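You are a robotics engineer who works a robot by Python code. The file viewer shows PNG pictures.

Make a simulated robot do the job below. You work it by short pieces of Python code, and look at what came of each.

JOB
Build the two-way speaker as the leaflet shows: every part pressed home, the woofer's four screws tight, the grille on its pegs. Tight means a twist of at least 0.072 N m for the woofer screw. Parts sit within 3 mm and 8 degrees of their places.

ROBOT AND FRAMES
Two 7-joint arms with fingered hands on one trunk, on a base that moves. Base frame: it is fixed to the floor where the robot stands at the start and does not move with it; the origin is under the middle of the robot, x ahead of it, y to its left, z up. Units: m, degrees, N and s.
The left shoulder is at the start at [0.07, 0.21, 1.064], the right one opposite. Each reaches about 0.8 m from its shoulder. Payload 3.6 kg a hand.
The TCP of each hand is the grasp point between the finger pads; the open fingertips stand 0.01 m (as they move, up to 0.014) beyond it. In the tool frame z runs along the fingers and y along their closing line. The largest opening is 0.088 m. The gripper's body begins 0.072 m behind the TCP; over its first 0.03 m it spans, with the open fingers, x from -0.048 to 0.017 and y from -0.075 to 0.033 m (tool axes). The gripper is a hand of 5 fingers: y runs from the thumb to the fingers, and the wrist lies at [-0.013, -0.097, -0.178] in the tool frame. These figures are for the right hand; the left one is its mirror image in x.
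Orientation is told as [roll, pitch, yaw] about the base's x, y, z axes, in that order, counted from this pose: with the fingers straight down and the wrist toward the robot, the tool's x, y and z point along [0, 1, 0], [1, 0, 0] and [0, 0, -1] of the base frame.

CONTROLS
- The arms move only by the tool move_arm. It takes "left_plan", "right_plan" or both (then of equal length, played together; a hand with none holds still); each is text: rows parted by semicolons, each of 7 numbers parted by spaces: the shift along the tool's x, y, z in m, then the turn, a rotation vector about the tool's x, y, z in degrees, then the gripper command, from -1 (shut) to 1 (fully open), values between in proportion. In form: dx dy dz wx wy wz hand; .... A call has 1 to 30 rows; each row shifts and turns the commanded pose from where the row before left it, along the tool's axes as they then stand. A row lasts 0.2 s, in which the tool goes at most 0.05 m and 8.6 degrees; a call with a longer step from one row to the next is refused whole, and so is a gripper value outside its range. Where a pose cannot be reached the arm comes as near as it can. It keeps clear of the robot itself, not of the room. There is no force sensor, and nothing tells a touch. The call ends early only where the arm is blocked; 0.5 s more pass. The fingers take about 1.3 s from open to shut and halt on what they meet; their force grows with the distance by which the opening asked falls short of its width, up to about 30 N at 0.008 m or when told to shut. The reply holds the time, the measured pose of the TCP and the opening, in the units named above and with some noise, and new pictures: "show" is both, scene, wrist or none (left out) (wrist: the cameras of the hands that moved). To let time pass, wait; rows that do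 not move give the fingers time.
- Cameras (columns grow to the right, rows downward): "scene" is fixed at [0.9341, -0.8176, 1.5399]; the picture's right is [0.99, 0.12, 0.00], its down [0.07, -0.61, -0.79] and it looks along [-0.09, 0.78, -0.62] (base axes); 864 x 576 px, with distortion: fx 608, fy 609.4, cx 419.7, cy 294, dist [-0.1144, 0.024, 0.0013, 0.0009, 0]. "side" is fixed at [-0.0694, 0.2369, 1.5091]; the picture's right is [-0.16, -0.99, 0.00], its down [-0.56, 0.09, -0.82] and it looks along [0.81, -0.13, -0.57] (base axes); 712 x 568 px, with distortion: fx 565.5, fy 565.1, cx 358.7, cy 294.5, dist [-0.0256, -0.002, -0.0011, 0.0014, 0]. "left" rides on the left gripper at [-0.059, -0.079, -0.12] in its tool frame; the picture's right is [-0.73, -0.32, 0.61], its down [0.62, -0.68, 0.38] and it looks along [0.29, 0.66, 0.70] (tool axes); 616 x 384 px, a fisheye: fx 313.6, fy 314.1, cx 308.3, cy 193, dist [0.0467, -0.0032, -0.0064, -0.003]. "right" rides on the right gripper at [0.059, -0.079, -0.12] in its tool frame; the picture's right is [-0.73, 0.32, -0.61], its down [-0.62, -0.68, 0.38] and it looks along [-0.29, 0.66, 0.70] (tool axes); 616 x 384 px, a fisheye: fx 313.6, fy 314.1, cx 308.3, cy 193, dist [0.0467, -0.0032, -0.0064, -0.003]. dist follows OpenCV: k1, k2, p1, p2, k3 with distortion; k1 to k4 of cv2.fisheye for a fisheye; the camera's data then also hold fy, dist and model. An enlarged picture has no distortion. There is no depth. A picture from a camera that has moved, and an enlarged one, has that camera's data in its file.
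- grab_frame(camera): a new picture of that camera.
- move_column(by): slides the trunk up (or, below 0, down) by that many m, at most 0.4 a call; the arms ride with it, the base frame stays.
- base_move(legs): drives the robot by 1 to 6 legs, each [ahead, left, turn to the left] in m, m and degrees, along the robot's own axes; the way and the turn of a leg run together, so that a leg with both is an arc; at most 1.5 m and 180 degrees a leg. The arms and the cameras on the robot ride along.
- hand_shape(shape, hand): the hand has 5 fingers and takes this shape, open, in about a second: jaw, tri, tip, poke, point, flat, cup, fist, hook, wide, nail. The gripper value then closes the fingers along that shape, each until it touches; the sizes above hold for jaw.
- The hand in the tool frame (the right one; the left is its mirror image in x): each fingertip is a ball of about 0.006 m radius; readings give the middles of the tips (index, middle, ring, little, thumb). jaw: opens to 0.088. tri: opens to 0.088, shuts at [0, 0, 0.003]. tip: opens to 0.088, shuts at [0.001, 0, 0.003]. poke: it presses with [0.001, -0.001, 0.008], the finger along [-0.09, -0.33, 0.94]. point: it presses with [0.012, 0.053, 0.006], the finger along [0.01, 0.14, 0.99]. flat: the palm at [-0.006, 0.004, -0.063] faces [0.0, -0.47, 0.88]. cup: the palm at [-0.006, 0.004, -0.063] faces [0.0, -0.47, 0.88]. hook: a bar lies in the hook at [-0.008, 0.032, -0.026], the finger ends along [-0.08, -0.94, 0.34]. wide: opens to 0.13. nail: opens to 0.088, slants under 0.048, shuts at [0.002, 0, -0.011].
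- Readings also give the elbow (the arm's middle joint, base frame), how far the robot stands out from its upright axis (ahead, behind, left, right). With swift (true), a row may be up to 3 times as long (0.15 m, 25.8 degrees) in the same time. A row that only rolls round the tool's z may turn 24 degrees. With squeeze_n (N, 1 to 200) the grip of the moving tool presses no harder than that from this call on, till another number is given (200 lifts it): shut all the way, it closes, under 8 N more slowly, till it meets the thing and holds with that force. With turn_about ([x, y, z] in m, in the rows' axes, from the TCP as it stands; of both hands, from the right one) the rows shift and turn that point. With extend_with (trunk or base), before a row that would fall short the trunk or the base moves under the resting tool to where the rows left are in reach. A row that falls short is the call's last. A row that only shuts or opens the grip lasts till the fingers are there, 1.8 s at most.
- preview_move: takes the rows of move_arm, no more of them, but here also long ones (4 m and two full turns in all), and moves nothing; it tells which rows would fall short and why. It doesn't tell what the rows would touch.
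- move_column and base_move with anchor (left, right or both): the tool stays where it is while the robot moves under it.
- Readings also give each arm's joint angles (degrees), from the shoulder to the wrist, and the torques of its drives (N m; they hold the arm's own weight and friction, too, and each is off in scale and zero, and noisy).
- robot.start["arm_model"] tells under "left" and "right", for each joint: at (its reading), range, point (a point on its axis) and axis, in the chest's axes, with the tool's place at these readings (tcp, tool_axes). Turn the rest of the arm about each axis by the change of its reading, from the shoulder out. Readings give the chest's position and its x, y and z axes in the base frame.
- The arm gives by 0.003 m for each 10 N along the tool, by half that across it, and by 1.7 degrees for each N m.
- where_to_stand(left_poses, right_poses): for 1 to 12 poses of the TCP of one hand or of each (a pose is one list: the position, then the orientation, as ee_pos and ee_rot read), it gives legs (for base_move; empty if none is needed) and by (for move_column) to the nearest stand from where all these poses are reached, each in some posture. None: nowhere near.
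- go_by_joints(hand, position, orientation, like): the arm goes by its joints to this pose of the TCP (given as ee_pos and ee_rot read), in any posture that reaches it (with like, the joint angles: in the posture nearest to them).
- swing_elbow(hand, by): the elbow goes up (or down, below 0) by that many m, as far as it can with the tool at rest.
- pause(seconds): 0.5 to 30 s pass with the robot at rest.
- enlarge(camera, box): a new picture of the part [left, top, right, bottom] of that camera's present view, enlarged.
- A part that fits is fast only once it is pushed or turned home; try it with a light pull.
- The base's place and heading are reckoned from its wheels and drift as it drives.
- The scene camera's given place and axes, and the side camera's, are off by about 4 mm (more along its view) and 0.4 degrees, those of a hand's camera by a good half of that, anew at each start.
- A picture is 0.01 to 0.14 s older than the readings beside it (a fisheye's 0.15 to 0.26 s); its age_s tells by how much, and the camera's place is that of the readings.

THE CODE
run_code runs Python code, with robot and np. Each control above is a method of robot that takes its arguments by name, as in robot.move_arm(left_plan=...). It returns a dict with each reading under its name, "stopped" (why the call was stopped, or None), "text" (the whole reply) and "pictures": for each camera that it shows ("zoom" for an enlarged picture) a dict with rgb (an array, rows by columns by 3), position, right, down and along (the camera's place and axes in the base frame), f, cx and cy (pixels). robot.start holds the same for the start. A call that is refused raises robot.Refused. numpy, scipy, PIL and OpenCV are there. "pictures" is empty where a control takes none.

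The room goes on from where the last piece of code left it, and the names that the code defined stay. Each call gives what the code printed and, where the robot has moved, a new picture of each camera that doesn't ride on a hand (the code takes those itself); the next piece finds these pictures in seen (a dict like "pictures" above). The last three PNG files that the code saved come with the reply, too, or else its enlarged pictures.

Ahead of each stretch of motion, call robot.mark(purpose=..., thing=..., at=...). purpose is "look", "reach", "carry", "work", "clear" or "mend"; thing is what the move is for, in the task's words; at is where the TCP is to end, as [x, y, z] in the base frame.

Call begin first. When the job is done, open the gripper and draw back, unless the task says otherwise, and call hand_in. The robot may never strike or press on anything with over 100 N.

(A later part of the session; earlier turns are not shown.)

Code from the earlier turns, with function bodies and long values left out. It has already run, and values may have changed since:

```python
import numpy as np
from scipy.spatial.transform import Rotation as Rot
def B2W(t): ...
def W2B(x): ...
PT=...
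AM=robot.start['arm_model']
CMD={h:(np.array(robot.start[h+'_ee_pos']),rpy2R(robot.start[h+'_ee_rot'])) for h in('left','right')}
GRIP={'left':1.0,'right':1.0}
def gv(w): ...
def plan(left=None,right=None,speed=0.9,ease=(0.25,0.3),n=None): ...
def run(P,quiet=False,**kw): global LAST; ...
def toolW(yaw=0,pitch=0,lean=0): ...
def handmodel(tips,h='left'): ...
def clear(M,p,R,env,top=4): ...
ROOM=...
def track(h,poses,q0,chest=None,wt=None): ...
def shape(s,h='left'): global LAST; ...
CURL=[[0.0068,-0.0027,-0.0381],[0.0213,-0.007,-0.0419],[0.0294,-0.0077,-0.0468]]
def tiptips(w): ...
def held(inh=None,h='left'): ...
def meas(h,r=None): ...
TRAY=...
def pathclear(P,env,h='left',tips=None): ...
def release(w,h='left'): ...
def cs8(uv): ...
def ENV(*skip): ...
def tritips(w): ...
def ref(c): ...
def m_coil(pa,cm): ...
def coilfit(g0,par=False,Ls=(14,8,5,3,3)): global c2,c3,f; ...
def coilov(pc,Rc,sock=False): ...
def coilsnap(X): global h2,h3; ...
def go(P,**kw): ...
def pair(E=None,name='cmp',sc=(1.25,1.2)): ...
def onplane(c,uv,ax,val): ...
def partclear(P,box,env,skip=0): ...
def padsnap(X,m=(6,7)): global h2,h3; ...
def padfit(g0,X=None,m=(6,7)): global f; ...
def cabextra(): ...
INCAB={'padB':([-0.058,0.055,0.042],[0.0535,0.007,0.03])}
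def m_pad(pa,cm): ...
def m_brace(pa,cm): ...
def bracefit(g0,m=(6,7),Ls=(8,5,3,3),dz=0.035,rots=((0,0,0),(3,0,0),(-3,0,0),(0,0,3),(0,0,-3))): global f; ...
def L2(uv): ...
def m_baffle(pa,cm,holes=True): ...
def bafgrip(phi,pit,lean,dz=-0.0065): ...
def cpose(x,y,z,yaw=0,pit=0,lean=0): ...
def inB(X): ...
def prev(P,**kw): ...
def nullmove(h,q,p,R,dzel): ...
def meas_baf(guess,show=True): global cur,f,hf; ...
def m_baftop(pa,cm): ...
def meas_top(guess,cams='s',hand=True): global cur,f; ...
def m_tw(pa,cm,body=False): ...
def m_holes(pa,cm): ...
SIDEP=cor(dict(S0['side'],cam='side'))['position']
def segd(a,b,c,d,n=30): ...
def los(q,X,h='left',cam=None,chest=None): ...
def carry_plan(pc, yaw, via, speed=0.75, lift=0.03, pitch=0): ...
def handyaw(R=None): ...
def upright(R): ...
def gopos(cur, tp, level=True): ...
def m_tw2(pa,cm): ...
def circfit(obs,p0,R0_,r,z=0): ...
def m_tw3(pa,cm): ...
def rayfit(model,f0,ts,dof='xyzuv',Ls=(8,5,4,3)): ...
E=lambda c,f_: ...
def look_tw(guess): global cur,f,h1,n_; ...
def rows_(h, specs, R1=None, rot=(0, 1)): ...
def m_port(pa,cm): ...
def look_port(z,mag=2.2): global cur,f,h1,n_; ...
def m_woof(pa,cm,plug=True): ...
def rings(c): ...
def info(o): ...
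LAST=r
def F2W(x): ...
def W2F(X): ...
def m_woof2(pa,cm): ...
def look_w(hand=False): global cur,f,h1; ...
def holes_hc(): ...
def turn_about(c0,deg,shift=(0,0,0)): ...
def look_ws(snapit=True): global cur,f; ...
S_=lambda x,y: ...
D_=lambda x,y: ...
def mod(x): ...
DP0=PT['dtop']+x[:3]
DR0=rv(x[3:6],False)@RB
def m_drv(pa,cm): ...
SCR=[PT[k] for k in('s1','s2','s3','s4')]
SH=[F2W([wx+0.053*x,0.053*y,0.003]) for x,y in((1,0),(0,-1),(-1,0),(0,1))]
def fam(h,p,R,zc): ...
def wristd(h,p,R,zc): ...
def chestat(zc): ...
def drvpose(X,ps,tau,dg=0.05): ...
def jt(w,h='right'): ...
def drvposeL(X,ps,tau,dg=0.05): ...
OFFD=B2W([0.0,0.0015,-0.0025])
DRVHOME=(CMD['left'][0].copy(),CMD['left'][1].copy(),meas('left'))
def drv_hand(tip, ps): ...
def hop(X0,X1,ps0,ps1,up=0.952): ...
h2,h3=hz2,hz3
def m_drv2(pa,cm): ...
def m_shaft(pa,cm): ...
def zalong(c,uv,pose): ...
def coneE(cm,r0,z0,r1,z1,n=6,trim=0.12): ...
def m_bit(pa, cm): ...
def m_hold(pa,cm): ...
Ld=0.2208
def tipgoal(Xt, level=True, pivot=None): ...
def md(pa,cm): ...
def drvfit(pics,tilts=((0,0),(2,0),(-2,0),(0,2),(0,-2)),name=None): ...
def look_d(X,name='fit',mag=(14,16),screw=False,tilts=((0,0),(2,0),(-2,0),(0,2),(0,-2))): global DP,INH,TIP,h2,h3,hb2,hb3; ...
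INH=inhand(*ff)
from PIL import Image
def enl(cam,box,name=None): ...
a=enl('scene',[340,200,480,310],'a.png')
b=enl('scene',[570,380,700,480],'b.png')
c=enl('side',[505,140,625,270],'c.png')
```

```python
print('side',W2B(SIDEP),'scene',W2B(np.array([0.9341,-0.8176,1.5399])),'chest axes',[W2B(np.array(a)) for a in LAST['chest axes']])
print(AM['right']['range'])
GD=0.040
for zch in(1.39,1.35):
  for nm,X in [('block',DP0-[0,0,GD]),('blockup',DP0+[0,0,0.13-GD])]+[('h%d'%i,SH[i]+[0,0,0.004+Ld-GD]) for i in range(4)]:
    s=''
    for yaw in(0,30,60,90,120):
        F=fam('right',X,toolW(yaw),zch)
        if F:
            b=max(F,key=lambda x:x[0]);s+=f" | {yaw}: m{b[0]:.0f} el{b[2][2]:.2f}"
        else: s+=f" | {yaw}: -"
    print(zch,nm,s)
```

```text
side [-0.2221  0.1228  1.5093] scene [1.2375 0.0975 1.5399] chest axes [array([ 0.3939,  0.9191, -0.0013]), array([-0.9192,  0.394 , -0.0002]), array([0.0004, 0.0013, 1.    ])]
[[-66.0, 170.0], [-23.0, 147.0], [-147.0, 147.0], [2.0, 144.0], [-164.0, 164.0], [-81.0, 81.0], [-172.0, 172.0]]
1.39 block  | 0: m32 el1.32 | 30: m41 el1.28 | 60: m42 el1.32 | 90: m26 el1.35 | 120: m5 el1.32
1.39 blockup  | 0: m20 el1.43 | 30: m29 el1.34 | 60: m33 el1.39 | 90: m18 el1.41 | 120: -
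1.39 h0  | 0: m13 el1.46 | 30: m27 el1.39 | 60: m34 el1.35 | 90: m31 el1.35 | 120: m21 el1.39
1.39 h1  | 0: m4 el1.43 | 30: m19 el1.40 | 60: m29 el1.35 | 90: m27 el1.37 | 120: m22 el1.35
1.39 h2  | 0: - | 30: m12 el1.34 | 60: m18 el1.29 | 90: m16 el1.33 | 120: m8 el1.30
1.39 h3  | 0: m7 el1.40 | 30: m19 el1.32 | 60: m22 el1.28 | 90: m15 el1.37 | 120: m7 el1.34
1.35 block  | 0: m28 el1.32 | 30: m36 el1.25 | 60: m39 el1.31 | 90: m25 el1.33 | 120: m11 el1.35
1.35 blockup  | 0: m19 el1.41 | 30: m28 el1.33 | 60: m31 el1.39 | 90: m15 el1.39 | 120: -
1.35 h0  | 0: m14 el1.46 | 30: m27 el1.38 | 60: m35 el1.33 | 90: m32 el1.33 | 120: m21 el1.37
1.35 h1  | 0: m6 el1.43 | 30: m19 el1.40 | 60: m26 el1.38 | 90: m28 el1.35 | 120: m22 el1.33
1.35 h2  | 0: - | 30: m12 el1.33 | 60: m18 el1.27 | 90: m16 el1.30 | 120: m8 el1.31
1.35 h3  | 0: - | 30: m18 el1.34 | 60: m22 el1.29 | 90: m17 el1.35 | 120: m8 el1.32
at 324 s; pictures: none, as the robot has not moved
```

```python
SCNP=np.array([0.9341,-0.8176,1.5399])
for zch in(1.39,):
  ch=np.array(LAST['chest position']);ch[2]=zch
  for nm,X,T in [('h%d'%i,SH[i]+[0,0,0.004+Ld-GD],SH[i]) for i in range(4)]:
    for yaw in(45,60,75,90):
        F=fam('right',X,toolW(yaw),zch);F=sorted([f for f in F if f[0]>5],key=lambda f:f[2][2])
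        print(nm,yaw,' '.join(f"[el{f[2][2]:.2f} m{f[0]:.0f} s{los(f[1],T,'right',SCNP,ch)}]" for f in F[::max(1,len(F)//6)]))
F=fam('right',SH[0]+[0,0,0.004+Ld-GD],toolW(70),1.39)
for f in F: print(round(f[0]),np.round(f[1]),np.round(f[2],2))
```

```text
h0 45 [el1.21 m7 s-33] [el1.27 m17 s-52] [el1.36 m33 s8] [el1.42 m28 s52] [el1.49 m17 s104] [el1.51 m12 s125] [el1.54 m6 s137]
h0 60 [el1.20 m8 s-31] [el1.35 m34 s-4] [el1.44 m26 s61] [el1.49 m15 s107] [el1.51 m11 s121] [el1.51 m9 s127] [el1.52 m7 s135]
h0 75 [el1.31 m31 s-25] [el1.42 m28 s53] [el1.46 m13 s82] [el1.48 m16 s98] [el1.49 m13 s107] [el1.50 m10 s120] [el1.51 m7 s130]
h0 90 [el1.22 m5 s-34] [el1.27 m17 s-45] [el1.32 m27 s-11] [el1.37 m30 s24] [el1.42 m26 s55] [el1.45 m22 s79] [el1.47 m16 s97] [el1.50 m7 s126]
h1 45 [el1.24 m8 s-51] [el1.27 m13 s-31] [el1.34 m23 s12] [el1.37 m25 s33] [el1.44 m19 s73] [el1.46 m16 s91] [el1.51 m9 s118] [el1.52 m6 s128]
h1 60 [el1.19 m6 s-23] [el1.25 m16 s-47] [el1.35 m29 s13] [el1.41 m24 s52] [el1.48 m15 s98] [el1.51 m11 s115]
h1 75 [el1.22 m13 s-43] [el1.38 m8 s31] [el1.47 m18 s88] [el1.50 m12 s111] [el1.51 m10 s117] [el1.52 m8 s122] [el1.52 m7 s127]
h1 90 [el1.37 m27 s28] [el1.43 m22 s62] [el1.46 m18 s85] [el1.48 m15 s99] [el1.49 m6 s107] [el1.50 m10 s116] [el1.52 m7 s125]
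h2 45 [el1.22 m6 s-49] [el1.25 m11 s-39] [el1.28 m16 s-19] [el1.31 m16 s2] [el1.34 m15 s23] [el1.38 m13 s44] [el1.41 m11 s64] [el1.44 m8 s82]
h2 60 [el1.20 m7 s-35] [el1.26 m18 s-37] [el1.29 m16 s-17] [el1.35 m16 s23] [el1.38 m14 s43] [el1.44 m9 s81] [el1.46 m6 s97]
h2 75 [el1.22 m12 s-49] [el1.25 m18 s-40] [el1.28 m18 s-22] [el1.31 m18 s-4] [el1.34 m17 s15] [el1.37 m15 s34] [el1.40 m13 s52] [el1.42 m11 s70] [el1.44 m8 s85] [el1.46 m6 s96]
h2 90 [el1.33 m16 s14] [el1.35 m14 s30] [el1.38 m13 s45] [el1.40 m11 s59] [el1.42 m9 s71] [el1.43 m8 s81] [el1.45 m6 s89]
h3 45 [el1.21 m9 s-41] [el1.24 m14 s-49] [el1.30 m22 s-19] [el1.33 m21 s2] [el1.39 m18 s45] [el1.42 m15 s66] [el1.47 m9 s105] [el1.48 m5 s120]
h3 60 [el1.21 m8 s-40] [el1.28 m22 s-31] [el1.34 m5 s8] [el1.39 m18 s49] [el1.42 m11 s69] [el1.46 m9 s103] [el1.48 m5 s119]
h3 75 [el1.29 m21 s-22] [el1.31 m8 s-4] [el1.36 m19 s31] [el1.39 m10 s47] [el1.42 m13 s75] [el1.44 m12 s85] [el1.46 m8 s101] [el1.46 m7 s108]
h3 90 [el1.37 m15 s44] [el1.37 m15 s44] [el1.39 m14 s57] [el1.39 m14 s57] [el1.41 m12 s70] [el1.41 m12 s70] [el1.42 m11 s81] [el1.42 m11 s81] [el1.43 m9 s91] [el1.43 m9 s91] [el1.44 m7 s100]
22 [ 66.  12. -84. 103.  70. -59.  -5.] [1.04 0.28 1.27]
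29 [ 72.  12. -91. 103.  74. -52.  -3.] [1.05 0.29 1.3 ]
35 [ 79.  12. -98. 103.  78. -46.  -1.] [1.05 0.3  1.33]
34 [  85.   11. -104.  103.   81.  -39.    1.] [1.05 0.31 1.36]
32 [  91.    9. -111.  103.   85.  -33.    2.] [1.04 0.32 1.39]
29 [  97.    6. -117.  103.   90.  -26.    3.] [1.03 0.32 1.42]
25 [ 102.    3. -122.  103.   95.  -20.    2.] [1.01 0.32 1.44]
20 [ 107.    0. -127.  103.  102.  -14.   -1.] [1.   0.32 1.46]
17 [ 110.   -2. -130.  103.  110.  -10.   -6.] [0.99 0.32 1.48]
15 [ 112.   -4. -132.  103.  119.   -8.  -13.] [0.98 0.32 1.49]
5 [ 112.   -4. -132.  103.  -61.    8.  167.] [0.98 0.32 1.49]
14 [ 113.   -5. -133.  103.  128.   -7.  -20.] [0.97 0.32 1.49]
12 [ 113.   -5. -133.  103.  -52.    7.  160.] [0.97 0.32 1.49]
13 [ 114.   -6. -134.  103.  136.   -6.  -28.] [0.97 0.32 1.49]
13 [ 114.   -6. -134.  103.  -44.    6.  152.] [0.97 0.32 1.49]
12 [ 114.   -7. -135.  103.  145.   -5.  -36.] [0.96 0.32 1.5 ]
12 [ 114.   -7. -135.  103.  -35.    5.  144.] [0.96 0.32 1.5 ]
10 [ 115.   -7. -136.  103.  154.   -5.  -44.] [0.96 0.32 1.5 ]
11 [ 115.   -7. -136.  103.  -26.    5.  136.] [0.96 0.32 1.5 ]
1 [ 115.   -8. -136.  103.  163.   -4.  -53.] [0.96 0.32 1.5 ]
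11 [ 115.   -8. -136.  103.  -17.    4.  127.] [0.96 0.32 1.5 ]
10 [ 116.   -8. -137.  103.   -9.    4.  119.] [0.95 0.32 1.5 ]
10 [ 116.   -8. -137.  103.    0.    4.  111.] [0.95 0.32 1.5 ]
9 [ 117.   -9. -138.  103.    9.    4.  103.] [0.95 0.32 1.51]
1 [ 117.   -9. -138.  103. -163.   -4.  -86.] [0.95 0.32 1.51]
9 [ 117.   -9. -138.  103.   17.    4.   94.] [0.95 0.32 1.51]
9 [ 118.  -10. -138.  103. -154.   -5.  -94.] [0.94 0.32 1.51]
9 [ 118.  -10. -138.  103.   26.    5.   86.] [0.94 0.32 1.51]
8 [ 118.  -10. -139.  103. -145.   -5. -102.] [0.94 0.32 1.51]
8 [ 118.  -10. -139.  103.   35.    5.   78.] [0.94 0.32 1.51]
7 [ 119.  -11. -140.  103. -136.   -6. -110.] [0.94 0.32 1.51]
7 [ 119.  -11. -140.  103.   44.    6.   70.] [0.94 0.32 1.51]
6 [ 119.  -12. -141.  103. -128.   -7. -118.] [0.93 0.32 1.52]
6 [ 119.  -12. -141.  103.   52.    7.   62.] [0.93 0.32 1.52]
5 [ 121.  -13. -142.  103. -119.   -8. -126.] [0.92 0.32 1.52]
5 [ 121.  -13. -142.  103.   61.    8.   54.] [0.92 0.32 1.52]
3 [ 122.  -15. -144.  103. -110.  -11. -132.] [0.91 0.32 1.53]
3 [ 122.  -15. -144.  103.   70.   11.   48.] [0.91 0.32 1.53]
1 [ 125.  -19. -146.  103. -102.  -15. -138.] [0.9  0.31 1.53]
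1 [ 125.  -19. -146.  103.   78.   15.   42.] [0.9  0.31 1.53]
at 324 s; pictures: none, as the robot has not moved
```

```python
DH=PT['dhole'].copy();DH[:2]=(DP0[:2]+DH[:2])/2
OFFD_=meas('left')[0]-CMD['left'][0];print(W2B(OFFD_),W2B(OFFD) if 'OFFD' in globals() else None)
def dh(tipB,ps): 
    p,R=drv_hand(B2W(np.array(tipB)),ps);return (p-OFFD_,R)
DHB=W2B(DH);print(DHB)
wps=[dh((0.600,0.565,0.90),15),dh((0.625,0.545,0.958),14),dh((0.78,0.50,0.965),8),dh((0.96,0.45,0.945),1),dh((DHB[0],DHB[1],0.912),-0.5),dh((DHB[0],DHB[1],0.896),-0.5)]
P=plan(left=wps,speed=0.6)
o=track('left',P['left'],LAST['left_joint angles']);print(info(o))
env=ENV('tw','port','woofer','driver','slider')
print('hand',pathclear(P,env,tips=tritips(0.04)))
print('shaft',partclear(P,((0,0,-0.17),(0.0035,0.0035,0.051)),{k:v for k,v in env.items() if k!='block'},skip=1))
print('body',partclear(P,((0,0,-0.06),(0.021,0.035,0.06)),env))
print(prev(P))
for i in range(0,len(o),3):
    pp,RR,_=P['left'][i];print(i,np.round(W2B(pp+OFFD_+RR@INH[0]-(RR@INH[1])[:,2]*Ld),3),np.round(o[i][0]),np.round(W2B(o[i][1]),2))
```

```text
[-0.0018  0.0033 -0.0017] [ 0.      0.0015 -0.0025]
[1.0199 0.4355 0.8898]
n24 [8, -1, -49, 93, -42, -27, 128] err0.2 q6[-39,8] dq7 q4max134
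hand ((65.9, 'middle', 'yellow'), 23)
shaft [(30.6, 'tweeter', 9), (30.7, 'tweeter', 9)]
body [(33.0, 'backrim', 0), (34.7, 'backrim', 0)]
every row is in reach
0 [0.6   0.57  0.848] [-28.  33.   2. 106. -30.   8. 140.] [0.32 0.18 1.15]
3 [0.6   0.565 0.9  ] [-33.  40.   3. 117. -28.  -1. 144.] [0.29 0.19 1.18]
6 [0.64  0.537 0.96 ] [-35.  48.  -0. 132. -25. -16. 145.] [0.27 0.21 1.21]
9 [0.724 0.513 0.964] [-17.  45. -21. 134. -24. -28. 137.] [0.31 0.25 1.17]
12 [0.81  0.492 0.964] [ -4.  34. -36. 130. -24. -37. 128.] [0.37 0.27 1.13]
15 [0.894 0.468 0.957] [  4.  21. -46. 121. -27. -39. 123.] [0.45 0.28 1.1 ]
18 [0.976 0.446 0.941] [  9.   8. -51. 108. -32. -37. 123.] [0.52 0.27 1.09]
21 [1.02  0.435 0.909] [  9.  -0. -50.  95. -40. -30. 127.] [0.56 0.26 1.09]
at 324 s; pictures: scene, side
```

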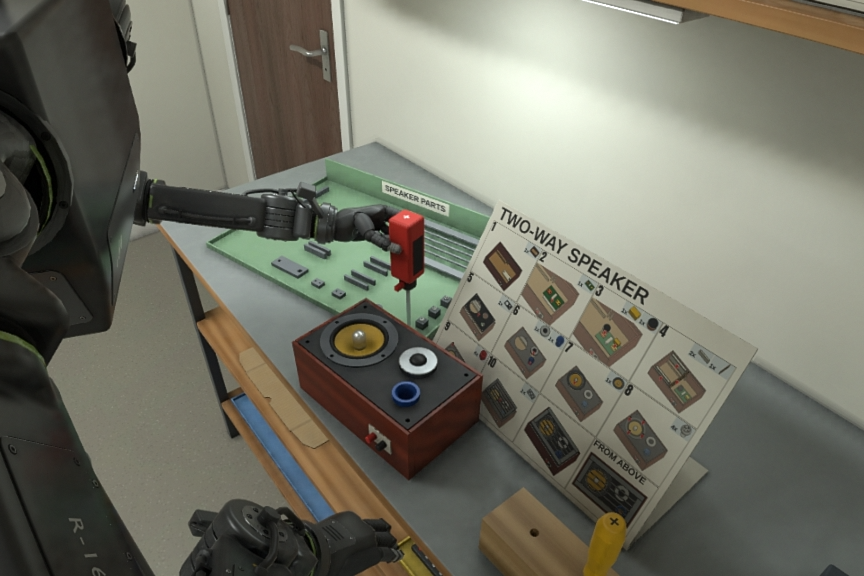

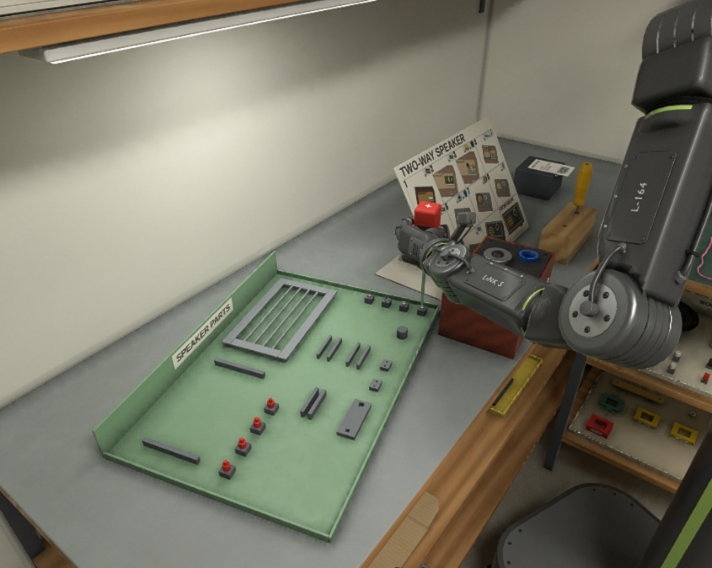

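```python
robot.mark(purpose='mend',thing='driver back to its block (the bit holds no screw)',at=P['left'][-1][0].round(4).tolist())
r=go(P)
look_d(DH)
```

```text
left B [1.0187 0.4364 1.0749] err mm [-1.1  4.2 -1.7] rot err [0.18 0.26 0.04] w 0.0337 q [8.1, -0.1, -49.9, 93.1, -42.6, -28.0, 129.5] elbow [0.56 0.25 1.09]
t 329.9 chest z 1.3907 stopped None
sc [0.82, 0.82, 0.82, 0.49, 0.38] tip-target mm [4.25 1.48 4.84] (zoom corr [ 0.21 -0.09  0.  ] ) lean deg [-1.15  0.43] yaw -0.2
at 330 s; pictures: scene, side, fit.png
```

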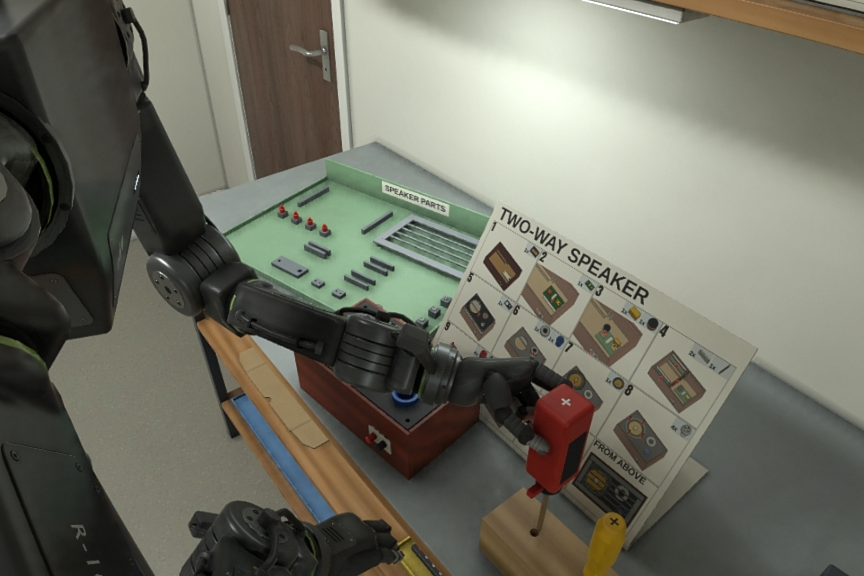

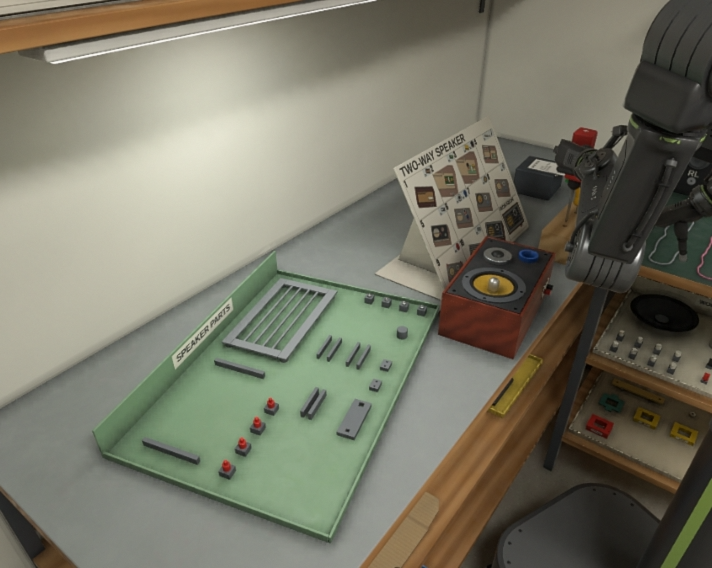

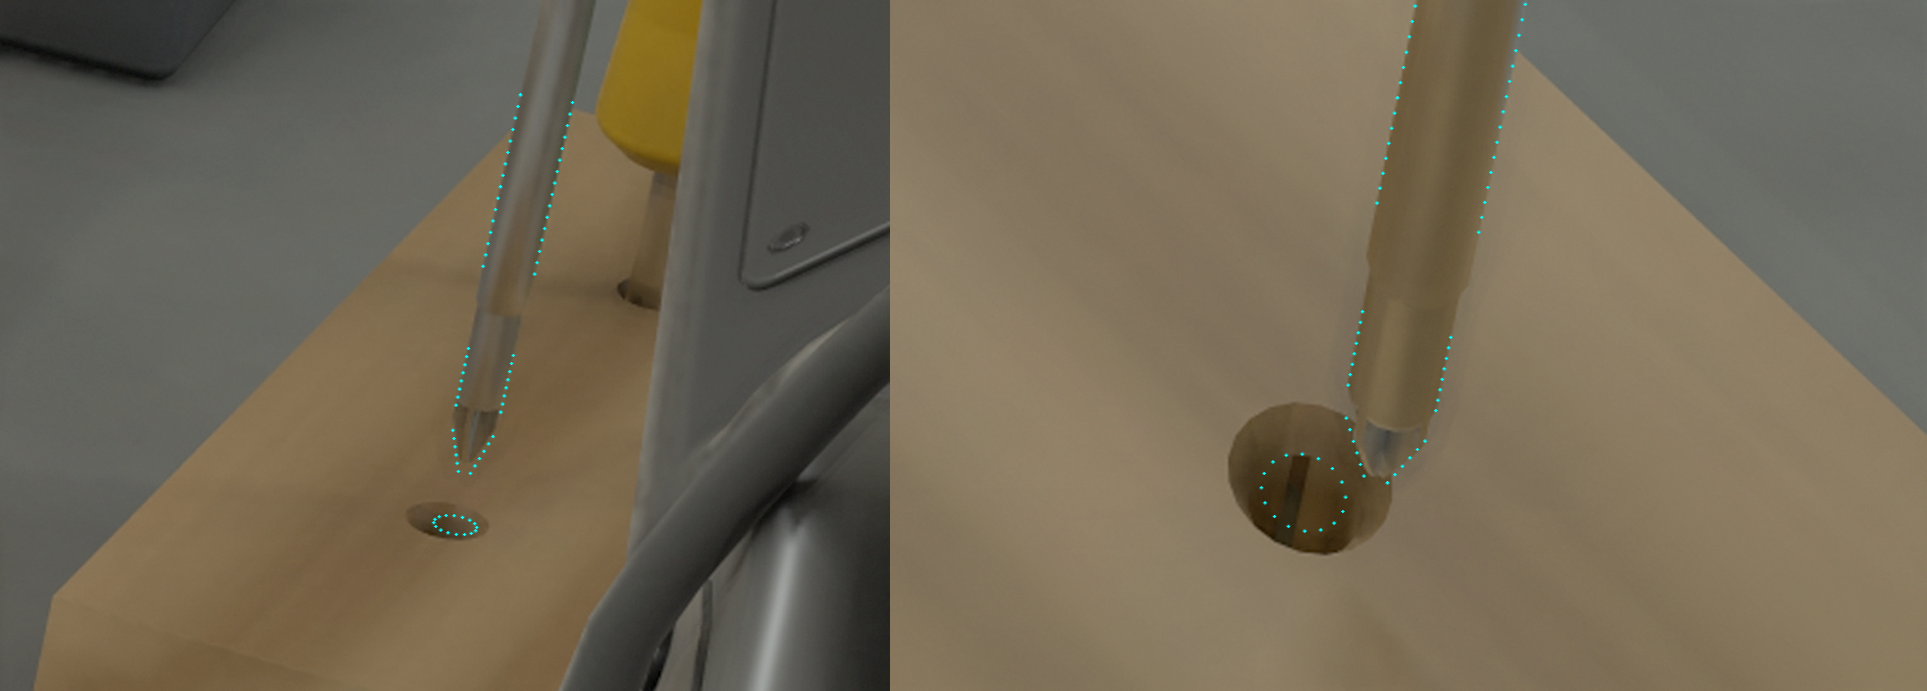

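```python
DH=PT['dhole'].copy()
p1,R1=tipgoal(DH+[0,0,0.003]+B2W(np.array([0,-0.0004,0])),level=True)
p2=p1+[0,0,-0.012];p3=p1+[0,0,-(DH[2]+0.003-(DP0[2]-Ld))+0.0015]
print(W2B(p1-CMD['left'][0]),W2B(p3),W2B(DRVHOME[0]))
robot.mark(purpose='carry',thing='driver into its block',at=p3.round(4).tolist())
P={'left':plan(left=[(p1,R1)],n=2)['left']+[(p1+[0,0,-0.004],R1,-1),(p2,R1,-1)]}
r=go(P)
look_d(DH)
```

```text
[-0.001  -0.0023 -0.0018] [1.0189 0.4299 1.009 ] [1.0176 0.4324 1.0044]
left B [1.0193 0.4333 1.0595] err mm [ 0.5  3.5 -3.3] rot err [ 0.32 -0.04  0.1 ] w 0.0341 q [6.7, -1.0, -49.0, 91.0, -45.7, -26.0, 130.2] elbow [0.56 0.24 1.09]
t 331.2 chest z 1.3907 stopped None
sc [0.85, 0.85, 0.56, 0.55, 0.54] tip-target mm [-0.96  1.11 -9.8 ] (zoom corr [ 0.24 -0.2   0.  ] ) lean deg [ 0.4  -0.79] yaw -0.2
at 331 s; pictures: scene, side, fit.png
```

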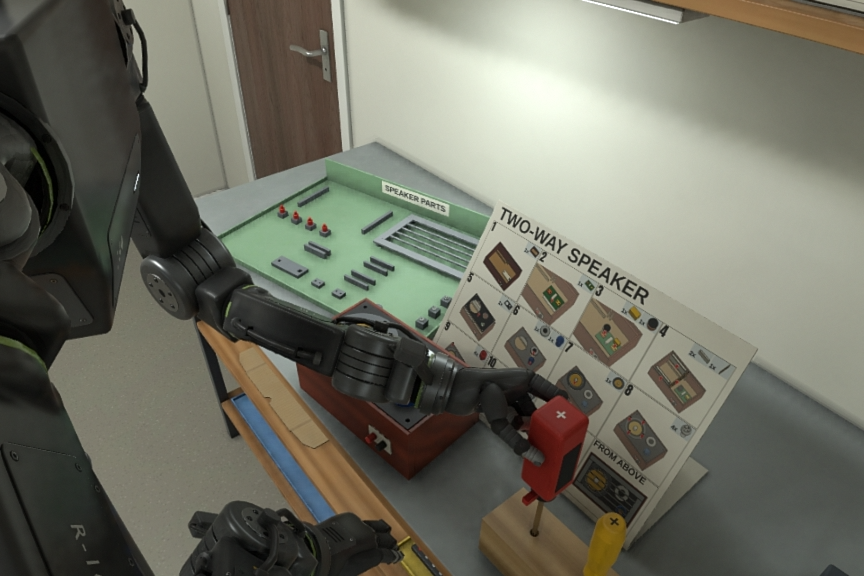

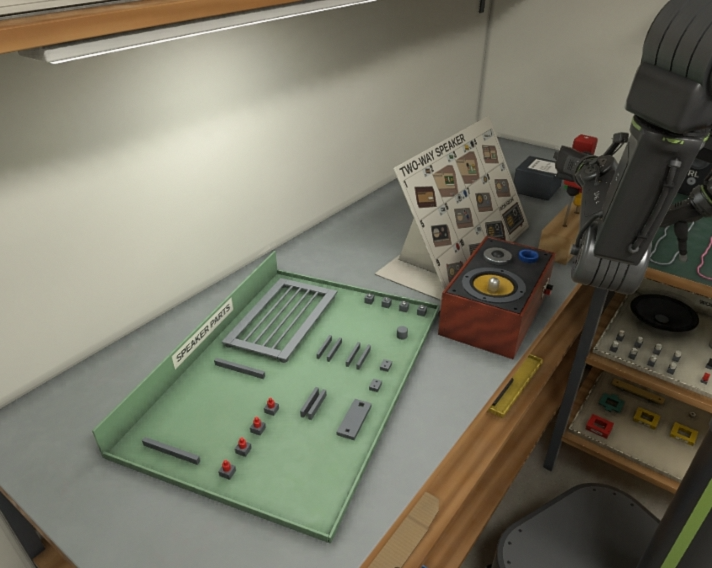

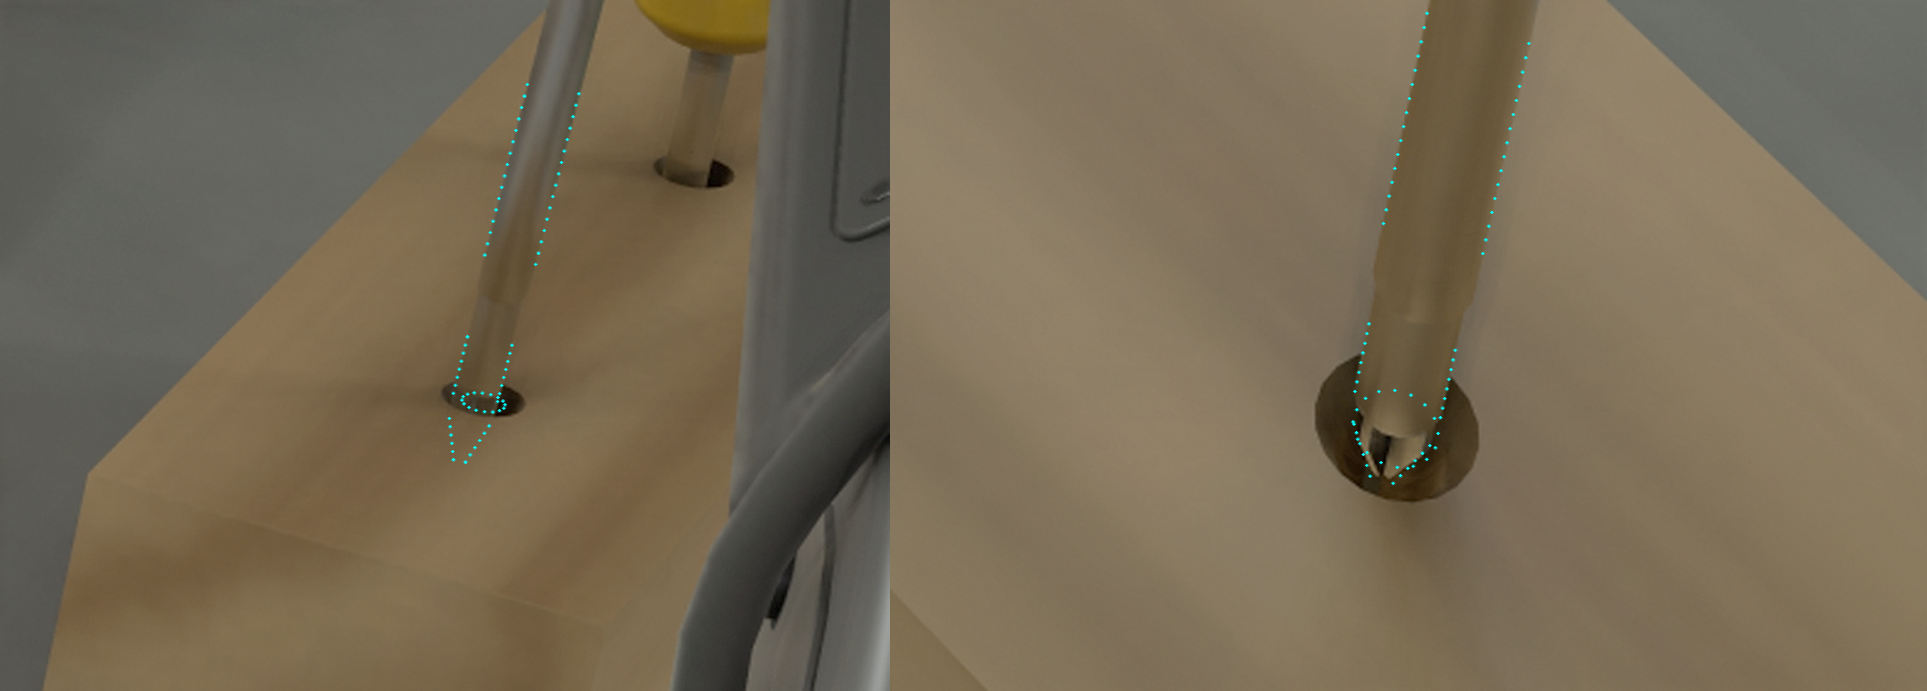

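```python
pc,Rc=CMD['left'];dzz=(DP0[2]-Ld+0.0006)-TIP[2];print(dzz)
p3=pc+B2W(np.array([-0.0003,0.0017,dzz]))
P=plan(left=[(pc+B2W(np.array([-0.0003,0.0012,-0.015])),Rc),(p3,Rc)],n=6,ease=(0.25,0.45))
o=track('left',P['left'],LAST['left_joint angles']);print(info(o),pathclear(P,ENV('tw','port','woofer','driver','slider'),tips=tritips(0.04)))
r=go(P)
ph,Rh=held();padsnap(ph-[0,0,0.08],(3.3,3.3));DP=drvfit([h2,h3],name='fit');print(W2B(DP[0]),W2B(DP0),np.degrees(W2B(DP[1][:,2])[:2]))
```

```text
-0.05395860346847525
n6 [2, -7, -40, 80, -63, -13, 139] err0.2 q6[-26,-13] dq4 q4max90 ((53.0, 'index', 'yellow'), 3)
left B [1.0187 0.4356 1.007 ] err mm [ 0.1  4.  -1.9] rot err [ 0.36 -0.05  0.06] w 0.0341 q [7.5, -1.7, -49.6, 79.2, -67.5, -20.4, 154.0] elbow [0.57 0.25 1.09]
t 332.9 chest z 1.3909 stopped None
sc [0.58, 0.53, 0.5, 0.48, 0.45] [1.0198 0.4375 1.0479] [1.0203 0.4346 1.0462] [ 0.3061 -0.3604]
at 333 s; pictures: scene, side, fit.png
```

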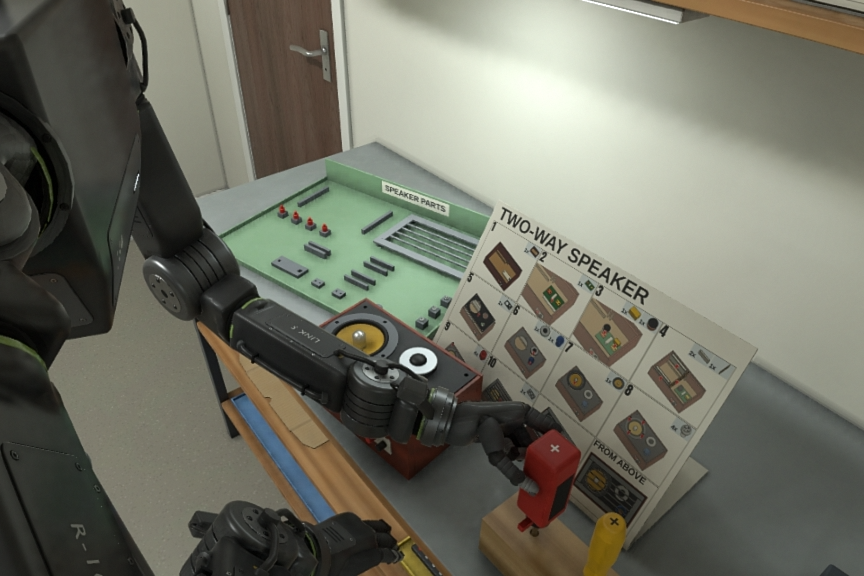

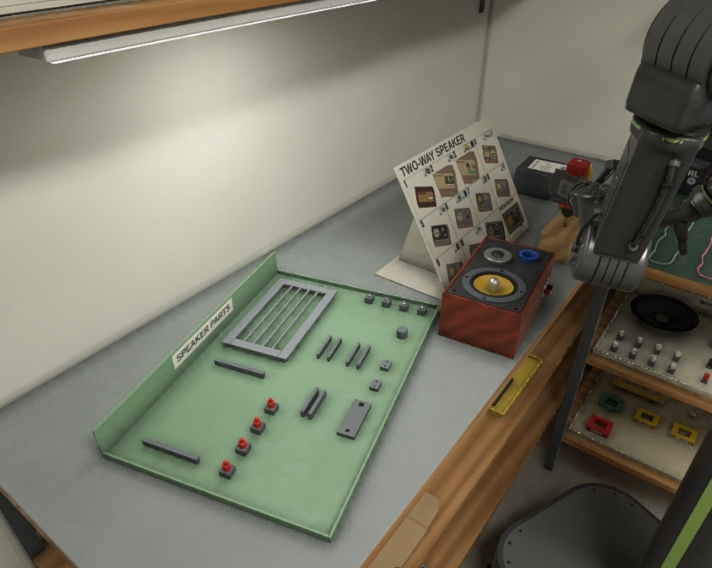

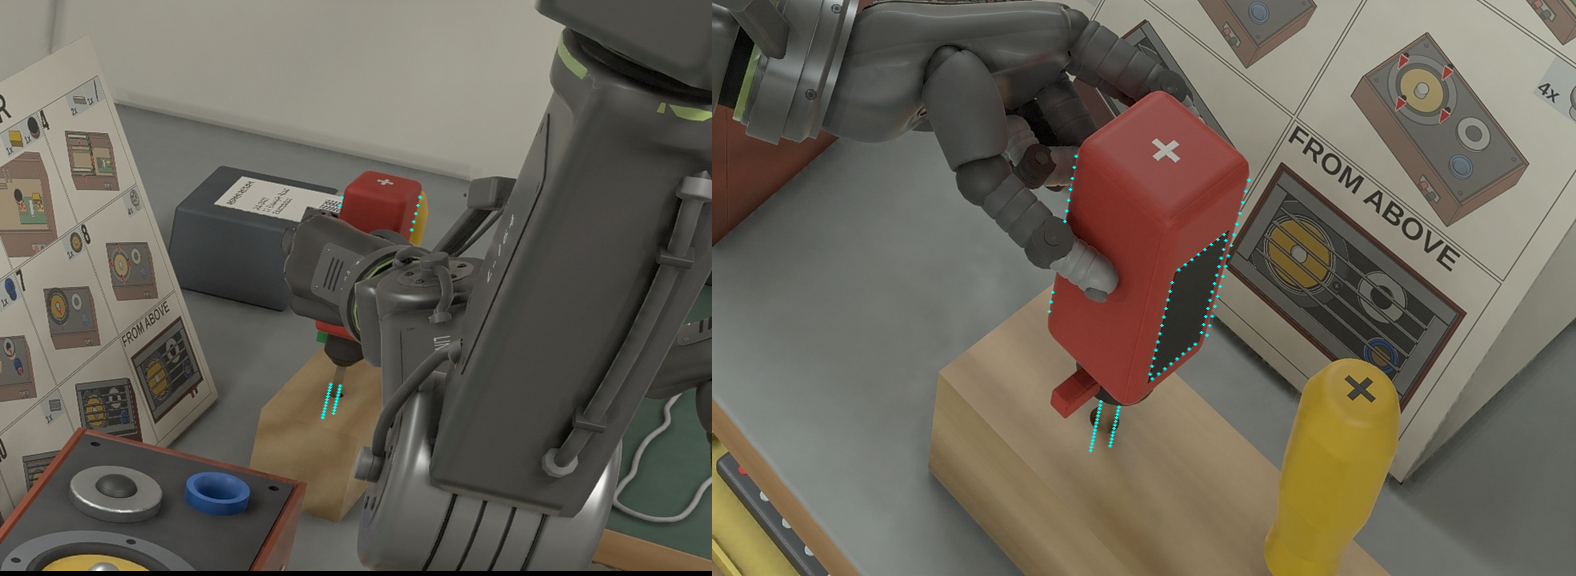

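```python
env=ENV('tw','port','woofer')
def nailtips(w): return [[-0.002,w/2+0.008,-0.014]]+CURL+[[-0.002,-w/2-0.008,-0.014]]
M=handmodel(nailtips(0.018))
print(CURL)
for zch in (1.39,1.36):
  for i in range(4):
    s=''
    for yaw in(-75,-60,-45,-30,-15,0,15):
        X=SCR[i]+[0,0,-0.013];R=toolW(yaw)
        F=fam('left',X,R,zch);c=clear(M,X,R,{k:v for k,v in env.items() if k!='trayfloor'},1)[0]
        b=max(F,key=lambda x:x[0]) if F else None
        s+=f" |{yaw}: "+(f"m{b[0]:.0f} el{b[2][2]:.2f}" if b else '-')+f" c{c[0]:.0f}{c[1][:2]}/{c[2][:4]}"
    print(zch,'s',i,s)
  for i in range(4):
    s=''
    for yaw in(-75,-60,-45,-30,-15,0,15):
        X=SH[i]+[0,0,-0.002];R=toolW(yaw);ch=np.array(LAST['chest position']);ch[2]=zch
        F=fam('left',X,R,zch);b=max(F,key=lambda x:x[0]) if F else None
        s+=f" |{yaw}: "+(f"m{b[0]:.0f} el{b[2][2]:.2f} los{los(b[1],SH[i],'left',None,ch)}" if b else '-')
    print(zch,'h',i,s)
```

```text
[[0.0068, -0.0027, -0.0381], [0.0213, -0.007, -0.0419], [0.0294, -0.0077, -0.0468]]
1.39 s 0  |-75: m61 el1.22 c17in/leaf |-60: m56 el1.23 c18fl/back |-45: m62 el1.20 c8fl/back |-30: m52 el1.20 c2fl/back |-15: m40 el1.16 c-0fl/baff |0: m33 el1.09 c-2th/back |15: m26 el1.08 c-1th/back
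1.39 s 1  |-75: m57 el1.22 c37ca/back |-60: m64 el1.20 c22ca/back |-45: m68 el1.21 c17ca/baff |-30: m58 el1.22 c14ca/woof |-15: m45 el1.23 c15ca/woof |0: m35 el1.09 c14fl/back |15: m29 el1.09 c11fl/back
1.39 s 2  |-75: m44 el1.19 c60ca/back |-60: m54 el1.19 c37ca/back |-45: m62 el1.20 c25ca/back |-30: m63 el1.21 c23ca/back |-15: m51 el1.22 c24ca/back |0: m40 el1.22 c30ca/back |15: m31 el1.24 c16ca/leaf
1.39 s 3  |-75: m9 el1.19 c82in/wedg |-60: m38 el1.19 c67ca/back |-45: m49 el1.20 c53ca/back |-30: m56 el1.16 c49ca/back |-15: m57 el1.21 c44ca/leaf |0: m47 el1.22 c17ca/leaf |15: m37 el1.23 c-9ca/leaf
1.39 h 0  |-75: m32 el1.28 los26 |-60: m29 el1.13 los1 |-45: m27 el1.27 los23 |-30: m21 el1.09 los26 |-15: m20 el1.10 los31 |0: m14 el1.10 los38 |15: m11 el1.10 los45
1.39 h 1  |-75: m22 el1.19 los-38 |-60: m20 el1.15 los20 |-45: m18 el1.13 los21 |-30: m17 el1.13 los24 |-15: m18 el1.13 los31 |0: m19 el1.13 los37 |15: m13 el1.12 los45
1.39 h 2  |-75: m28 el1.26 los22 |-60: m24 el1.20 los7 |-45: m22 el1.16 los18 |-30: m20 el1.12 los21 |-15: m19 el1.12 los27 |0: m19 el1.12 los34 |15: m17 el1.11 los41
1.39 h 3  |-75: m37 el1.29 los26 |-60: m33 el1.29 los22 |-45: m30 el1.15 los21 |-30: m28 el1.28 los23 |-15: m21 el1.09 los29 |0: m17 el1.09 los35 |15: m12 el1.09 los42
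1.36 s 0  |-75: m60 el1.20 c17in/leaf |-60: m59 el1.21 c18fl/back |-45: m55 el1.16 c8fl/back |-30: m49 el1.21 c2fl/back |-15: m36 el1.22 c-0fl/baff |0: m28 el1.06 c-2th/back |15: m22 el1.05 c-1th/back
1.36 s 1  |-75: m59 el1.21 c37ca/back |-60: m64 el1.21 c22ca/back |-45: m63 el1.20 c17ca/baff |-30: m54 el1.21 c14ca/woof |-15: m42 el1.22 c15ca/woof |0: m31 el1.22 c14fl/back |15: m24 el1.05 c11fl/back
1.36 s 2  |-75: m52 el1.20 c60ca/back |-60: m59 el1.19 c37ca/back |-45: m65 el1.20 c25ca/back |-30: m59 el1.20 c23ca/back |-15: m48 el1.21 c24ca/back |0: m37 el1.23 c30ca/back |15: m28 el1.23 c16ca/leaf
1.36 s 3  |-75: m37 el1.18 c82in/wedg |-60: m50 el1.18 c67ca/back |-45: m59 el1.20 c53ca/back |-30: m63 el1.20 c49ca/back |-15: m54 el1.21 c44ca/leaf |0: m42 el1.21 c17ca/leaf |15: m33 el1.22 c-9ca/leaf
1.36 h 0  |-75: m27 el1.28 los26 |-60: m23 el1.11 los-7 |-45: m21 el1.11 los2 |-30: m16 el1.07 los26 |-15: m15 el1.07 los31 |0: m10 el1.07 los38 |15: m7 el1.08 los45
1.36 h 1  |-75: m16 el1.16 los-50 |-60: m14 el1.13 los12 |-45: m12 el1.10 los21 |-30: m11 el1.10 los24 |-15: m12 el1.10 los31 |0: m13 el1.10 los37 |15: m12 el1.10 los45
1.36 h 2  |-75: m22 el1.30 los22 |-60: m19 el1.17 los17 |-45: m16 el1.13 los18 |-30: m14 el1.09 los21 |-15: m13 el1.09 los27 |0: m13 el1.09 los34 |15: m13 el1.09 los41
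1.36 h 3  |-75: m32 el1.28 los26 |-60: m28 el1.15 los-10 |-45: m25 el1.12 los21 |-30: m23 el1.28 los23 |-15: m15 el1.06 los29 |0: m13 el1.06 los35 |15: m8 el1.06 los42
at 333 s; pictures: none, as the robot has not moved
```

```python
pc,Rc=CMD['left'];OFFN=B2W(np.array([0.0,0.003,-0.002]))
YS=-45;Rs=toolW(YS)
hov=SCR[3]+[0,0,0.035]-OFFN
from scipy.spatial.transform import Slerp
sl=Slerp([0,1],Rot.from_matrix([Rc,Rs]));Ri=lambda t:sl(t).as_matrix()
g7=gv(0.068);gsave=GRIP['left'];GRIP['left']=g7
wps=[(pc-Rc[:,2]*0.05+[0,0,0.004],Rc,g7),(B2W(np.array([0.84,0.44,1.04])),Ri(0.15),g7),(B2W(np.array([0.66,0.50,1.02])),Ri(0.6),g7),(B2W(np.array([0.572,0.61,0.96])),Ri(0.95),g7),(hov,Rs,g7)]
P=plan(left=wps,speed=0.8);GRIP['left']=gsave
o=track('left',P['left'],LAST['left_joint angles']);print(info(o))
print(pathclear(P,ENV('tw','port','woofer'),tips=tritips(0.068)),pathclear(P,ENV('tw','port','woofer','driver','slider'),tips=tritips(0.068)))
print(clear(handmodel(tiptips(0.088)),hov,Rs,ENV('tw','port','woofer'),3))
for i in range(0,len(o),2): print(i,np.round(W2B(P['left'][i][0]),3),np.round(o[i][0]),np.round(W2B(o[i][1]),2))
print(prev(P))
```

```text
n22 [67, 49, -125, 67, 52, 2, 43] err0.2 q6[-31,2] dq14 q4max126
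((8.0, 'ring', 'driver'), 0) ((43.2, 'index', 'leaflet'), 15)
[(46.1, 'thumb', 'trayfloor'), (48.7, 'index', 'trayfloor'), (74.4, 'middle', 'trayfloor')]
0 [1.013 0.432 1.011] [  7.  -0. -50.  81. -64. -21. 151.] [0.56 0.25 1.09]
2 [0.974 0.432 1.025] [  5.   8. -52.  92. -55. -25. 146.] [0.52 0.26 1.09]
4 [0.903 0.433 1.036] [  4.  23. -55. 107. -44. -29. 140.] [0.44 0.28 1.1 ]
6 [0.825 0.443 1.04 ] [  7.  42. -57. 119. -34. -31. 134.] [0.36 0.32 1.15]
8 [0.752 0.457 1.035] [ 11.  59. -61. 125. -25. -28. 128.] [0.31 0.35 1.22]
10 [0.693 0.477 1.027] [ 20.  70. -68. 125. -16. -24. 118.] [0.28 0.37 1.27]
12 [0.646 0.514 1.016] [ 35.  76. -80. 121.   3. -20.  95.] [0.28 0.38 1.31]
14 [0.607 0.559 0.996] [ 53.  75. -95. 113.  25. -19.  67.] [0.28 0.4  1.33]
16 [0.571 0.611 0.959] [  63.   70. -107.   99.   39.  -15.   47.] [0.31 0.42 1.32]
18 [0.566 0.653 0.911] [  66.   59. -115.   81.   46.   -7.   41.] [0.35 0.45 1.31]
20 [0.57  0.674 0.882] [  67.   50. -124.   69.   51.    0.   43.] [0.39 0.47 1.29]
every row is in reach
at 333 s; pictures: scene, side
```

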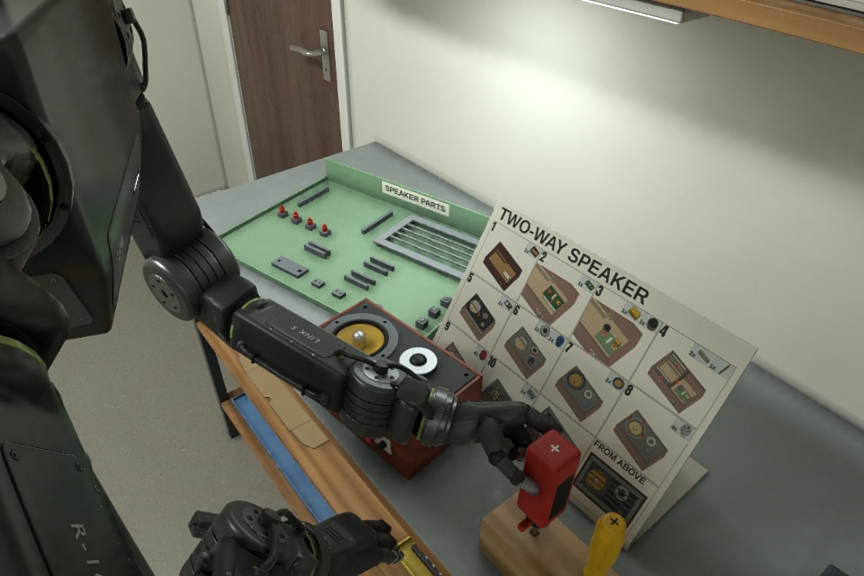

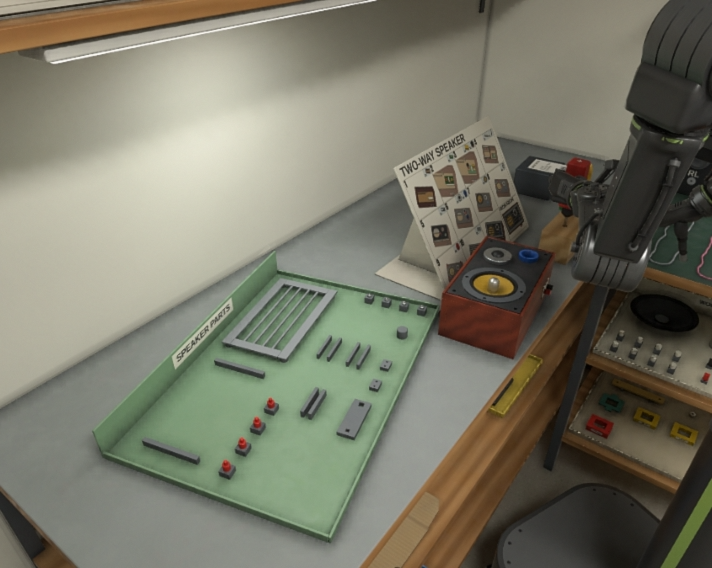

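```python
robot.mark(purpose='clear',thing='driver',at=(pc-Rc[:,2]*0.05).round(4).tolist())
r=run({'left':release(0.068)})
P=plan(left=wps,speed=0.8)
robot.mark(purpose='reach',thing='woofer screw',at=hov.round(4).tolist())
r=go(P)
r=shape('nail');GRIP['left']=1.0
print(r['text'][:1500])
```

```text
left B [1.0186 0.436  1.0071] err mm [ 0.1  4.4 -1.8] rot err [0.38 0.02 0.07] w 0.0687 q [7.6, -1.7, -49.6, 79.1, -67.4, -20.4, 153.9] elbow [0.57 0.25 1.09]
t 334.6 chest z 1.3909 stopped None
left B [0.5705 0.679  0.876 ] err mm [-0.6  2.  -2.6] rot err [-0.05  0.08  0.28] w 0.0688 q [67.0, 49.1, -124.7, 67.3, 54.1, 1.0, 40.6] elbow [0.39 0.47 1.29]
t 340.2 chest z 1.3888 stopped None
nail 0.0806 [[-0.0009, 0.0486, 0.003], [0.0072, -0.0024, -0.0383], [0.0205, -0.0066, -0.0455], [0.0302, -0.0072, -0.0521], [-0.0002, -0.0506, 0.0012]] 341.1
time_s: 341.1
left_ee_pos: [0.8848, 0.0659, 0.8758]
left_ee_rot: [0.1, 0.1, -0.4]
left_width: 0.0806
left_shape: nail
left_fingertips: [[-0.0009, 0.0486, 0.003], [0.0072, -0.0024, -0.0383], [0.0205, -0.0066, -0.0455], [0.0302, -0.0072, -0.0521], [-0.0002, -0.0506, 0.0012]]
left_joint angles: [66.9, 49.1, -124.6, 67.3, 54.1, 1.0, 40.6]
left_joint torques: [11.09, 2.92, 2.39, -0.83, -0.03, 0.38, -0.08]
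left_elbow: [0.6137, 0.0466, 1.2898]
right_ee_pos: [0.8166, -0.5172, 0.9297]
right_ee_rot: [0.2, 0.0, 54.1]
right_width: 0.0875
right_shape: jaw
right_fingertips: [[0.0053, 0.0487, 0.0022], [-0.0094, 0.0497, 0.0029], [-0.0223, 0.0501, 0.0], [-0.0356, 0.0481, -0.0163], [0.0001, -0.0495, 0.0005]]
right_joint angles: [49.2, 64.5, -122.5, 130.7, -22.2, -48.4, 86.7]
right_joint torques: [5.0, 4.44, 3.03, 3.54, -0.29, 0.03, 0.0]
right_elbow: [0.8558, -0.8277, 1.2779]
trunk travel left (down, up): [-0.927, 0.013]
robot x, y, heading: [0.52, -0.4457, 21.0]
stands out: [0.579, 0.267, 0.5, 0.547]
chest position: [0.5214, -0.4441, 1.3888]
chest axes: [[0.9329, 0.36, -0.0021], [-0.36, 0.9329, -0.0002], [0.0019, 0.0009, 1.0]]
at 341 s; pictures: scene, side
```

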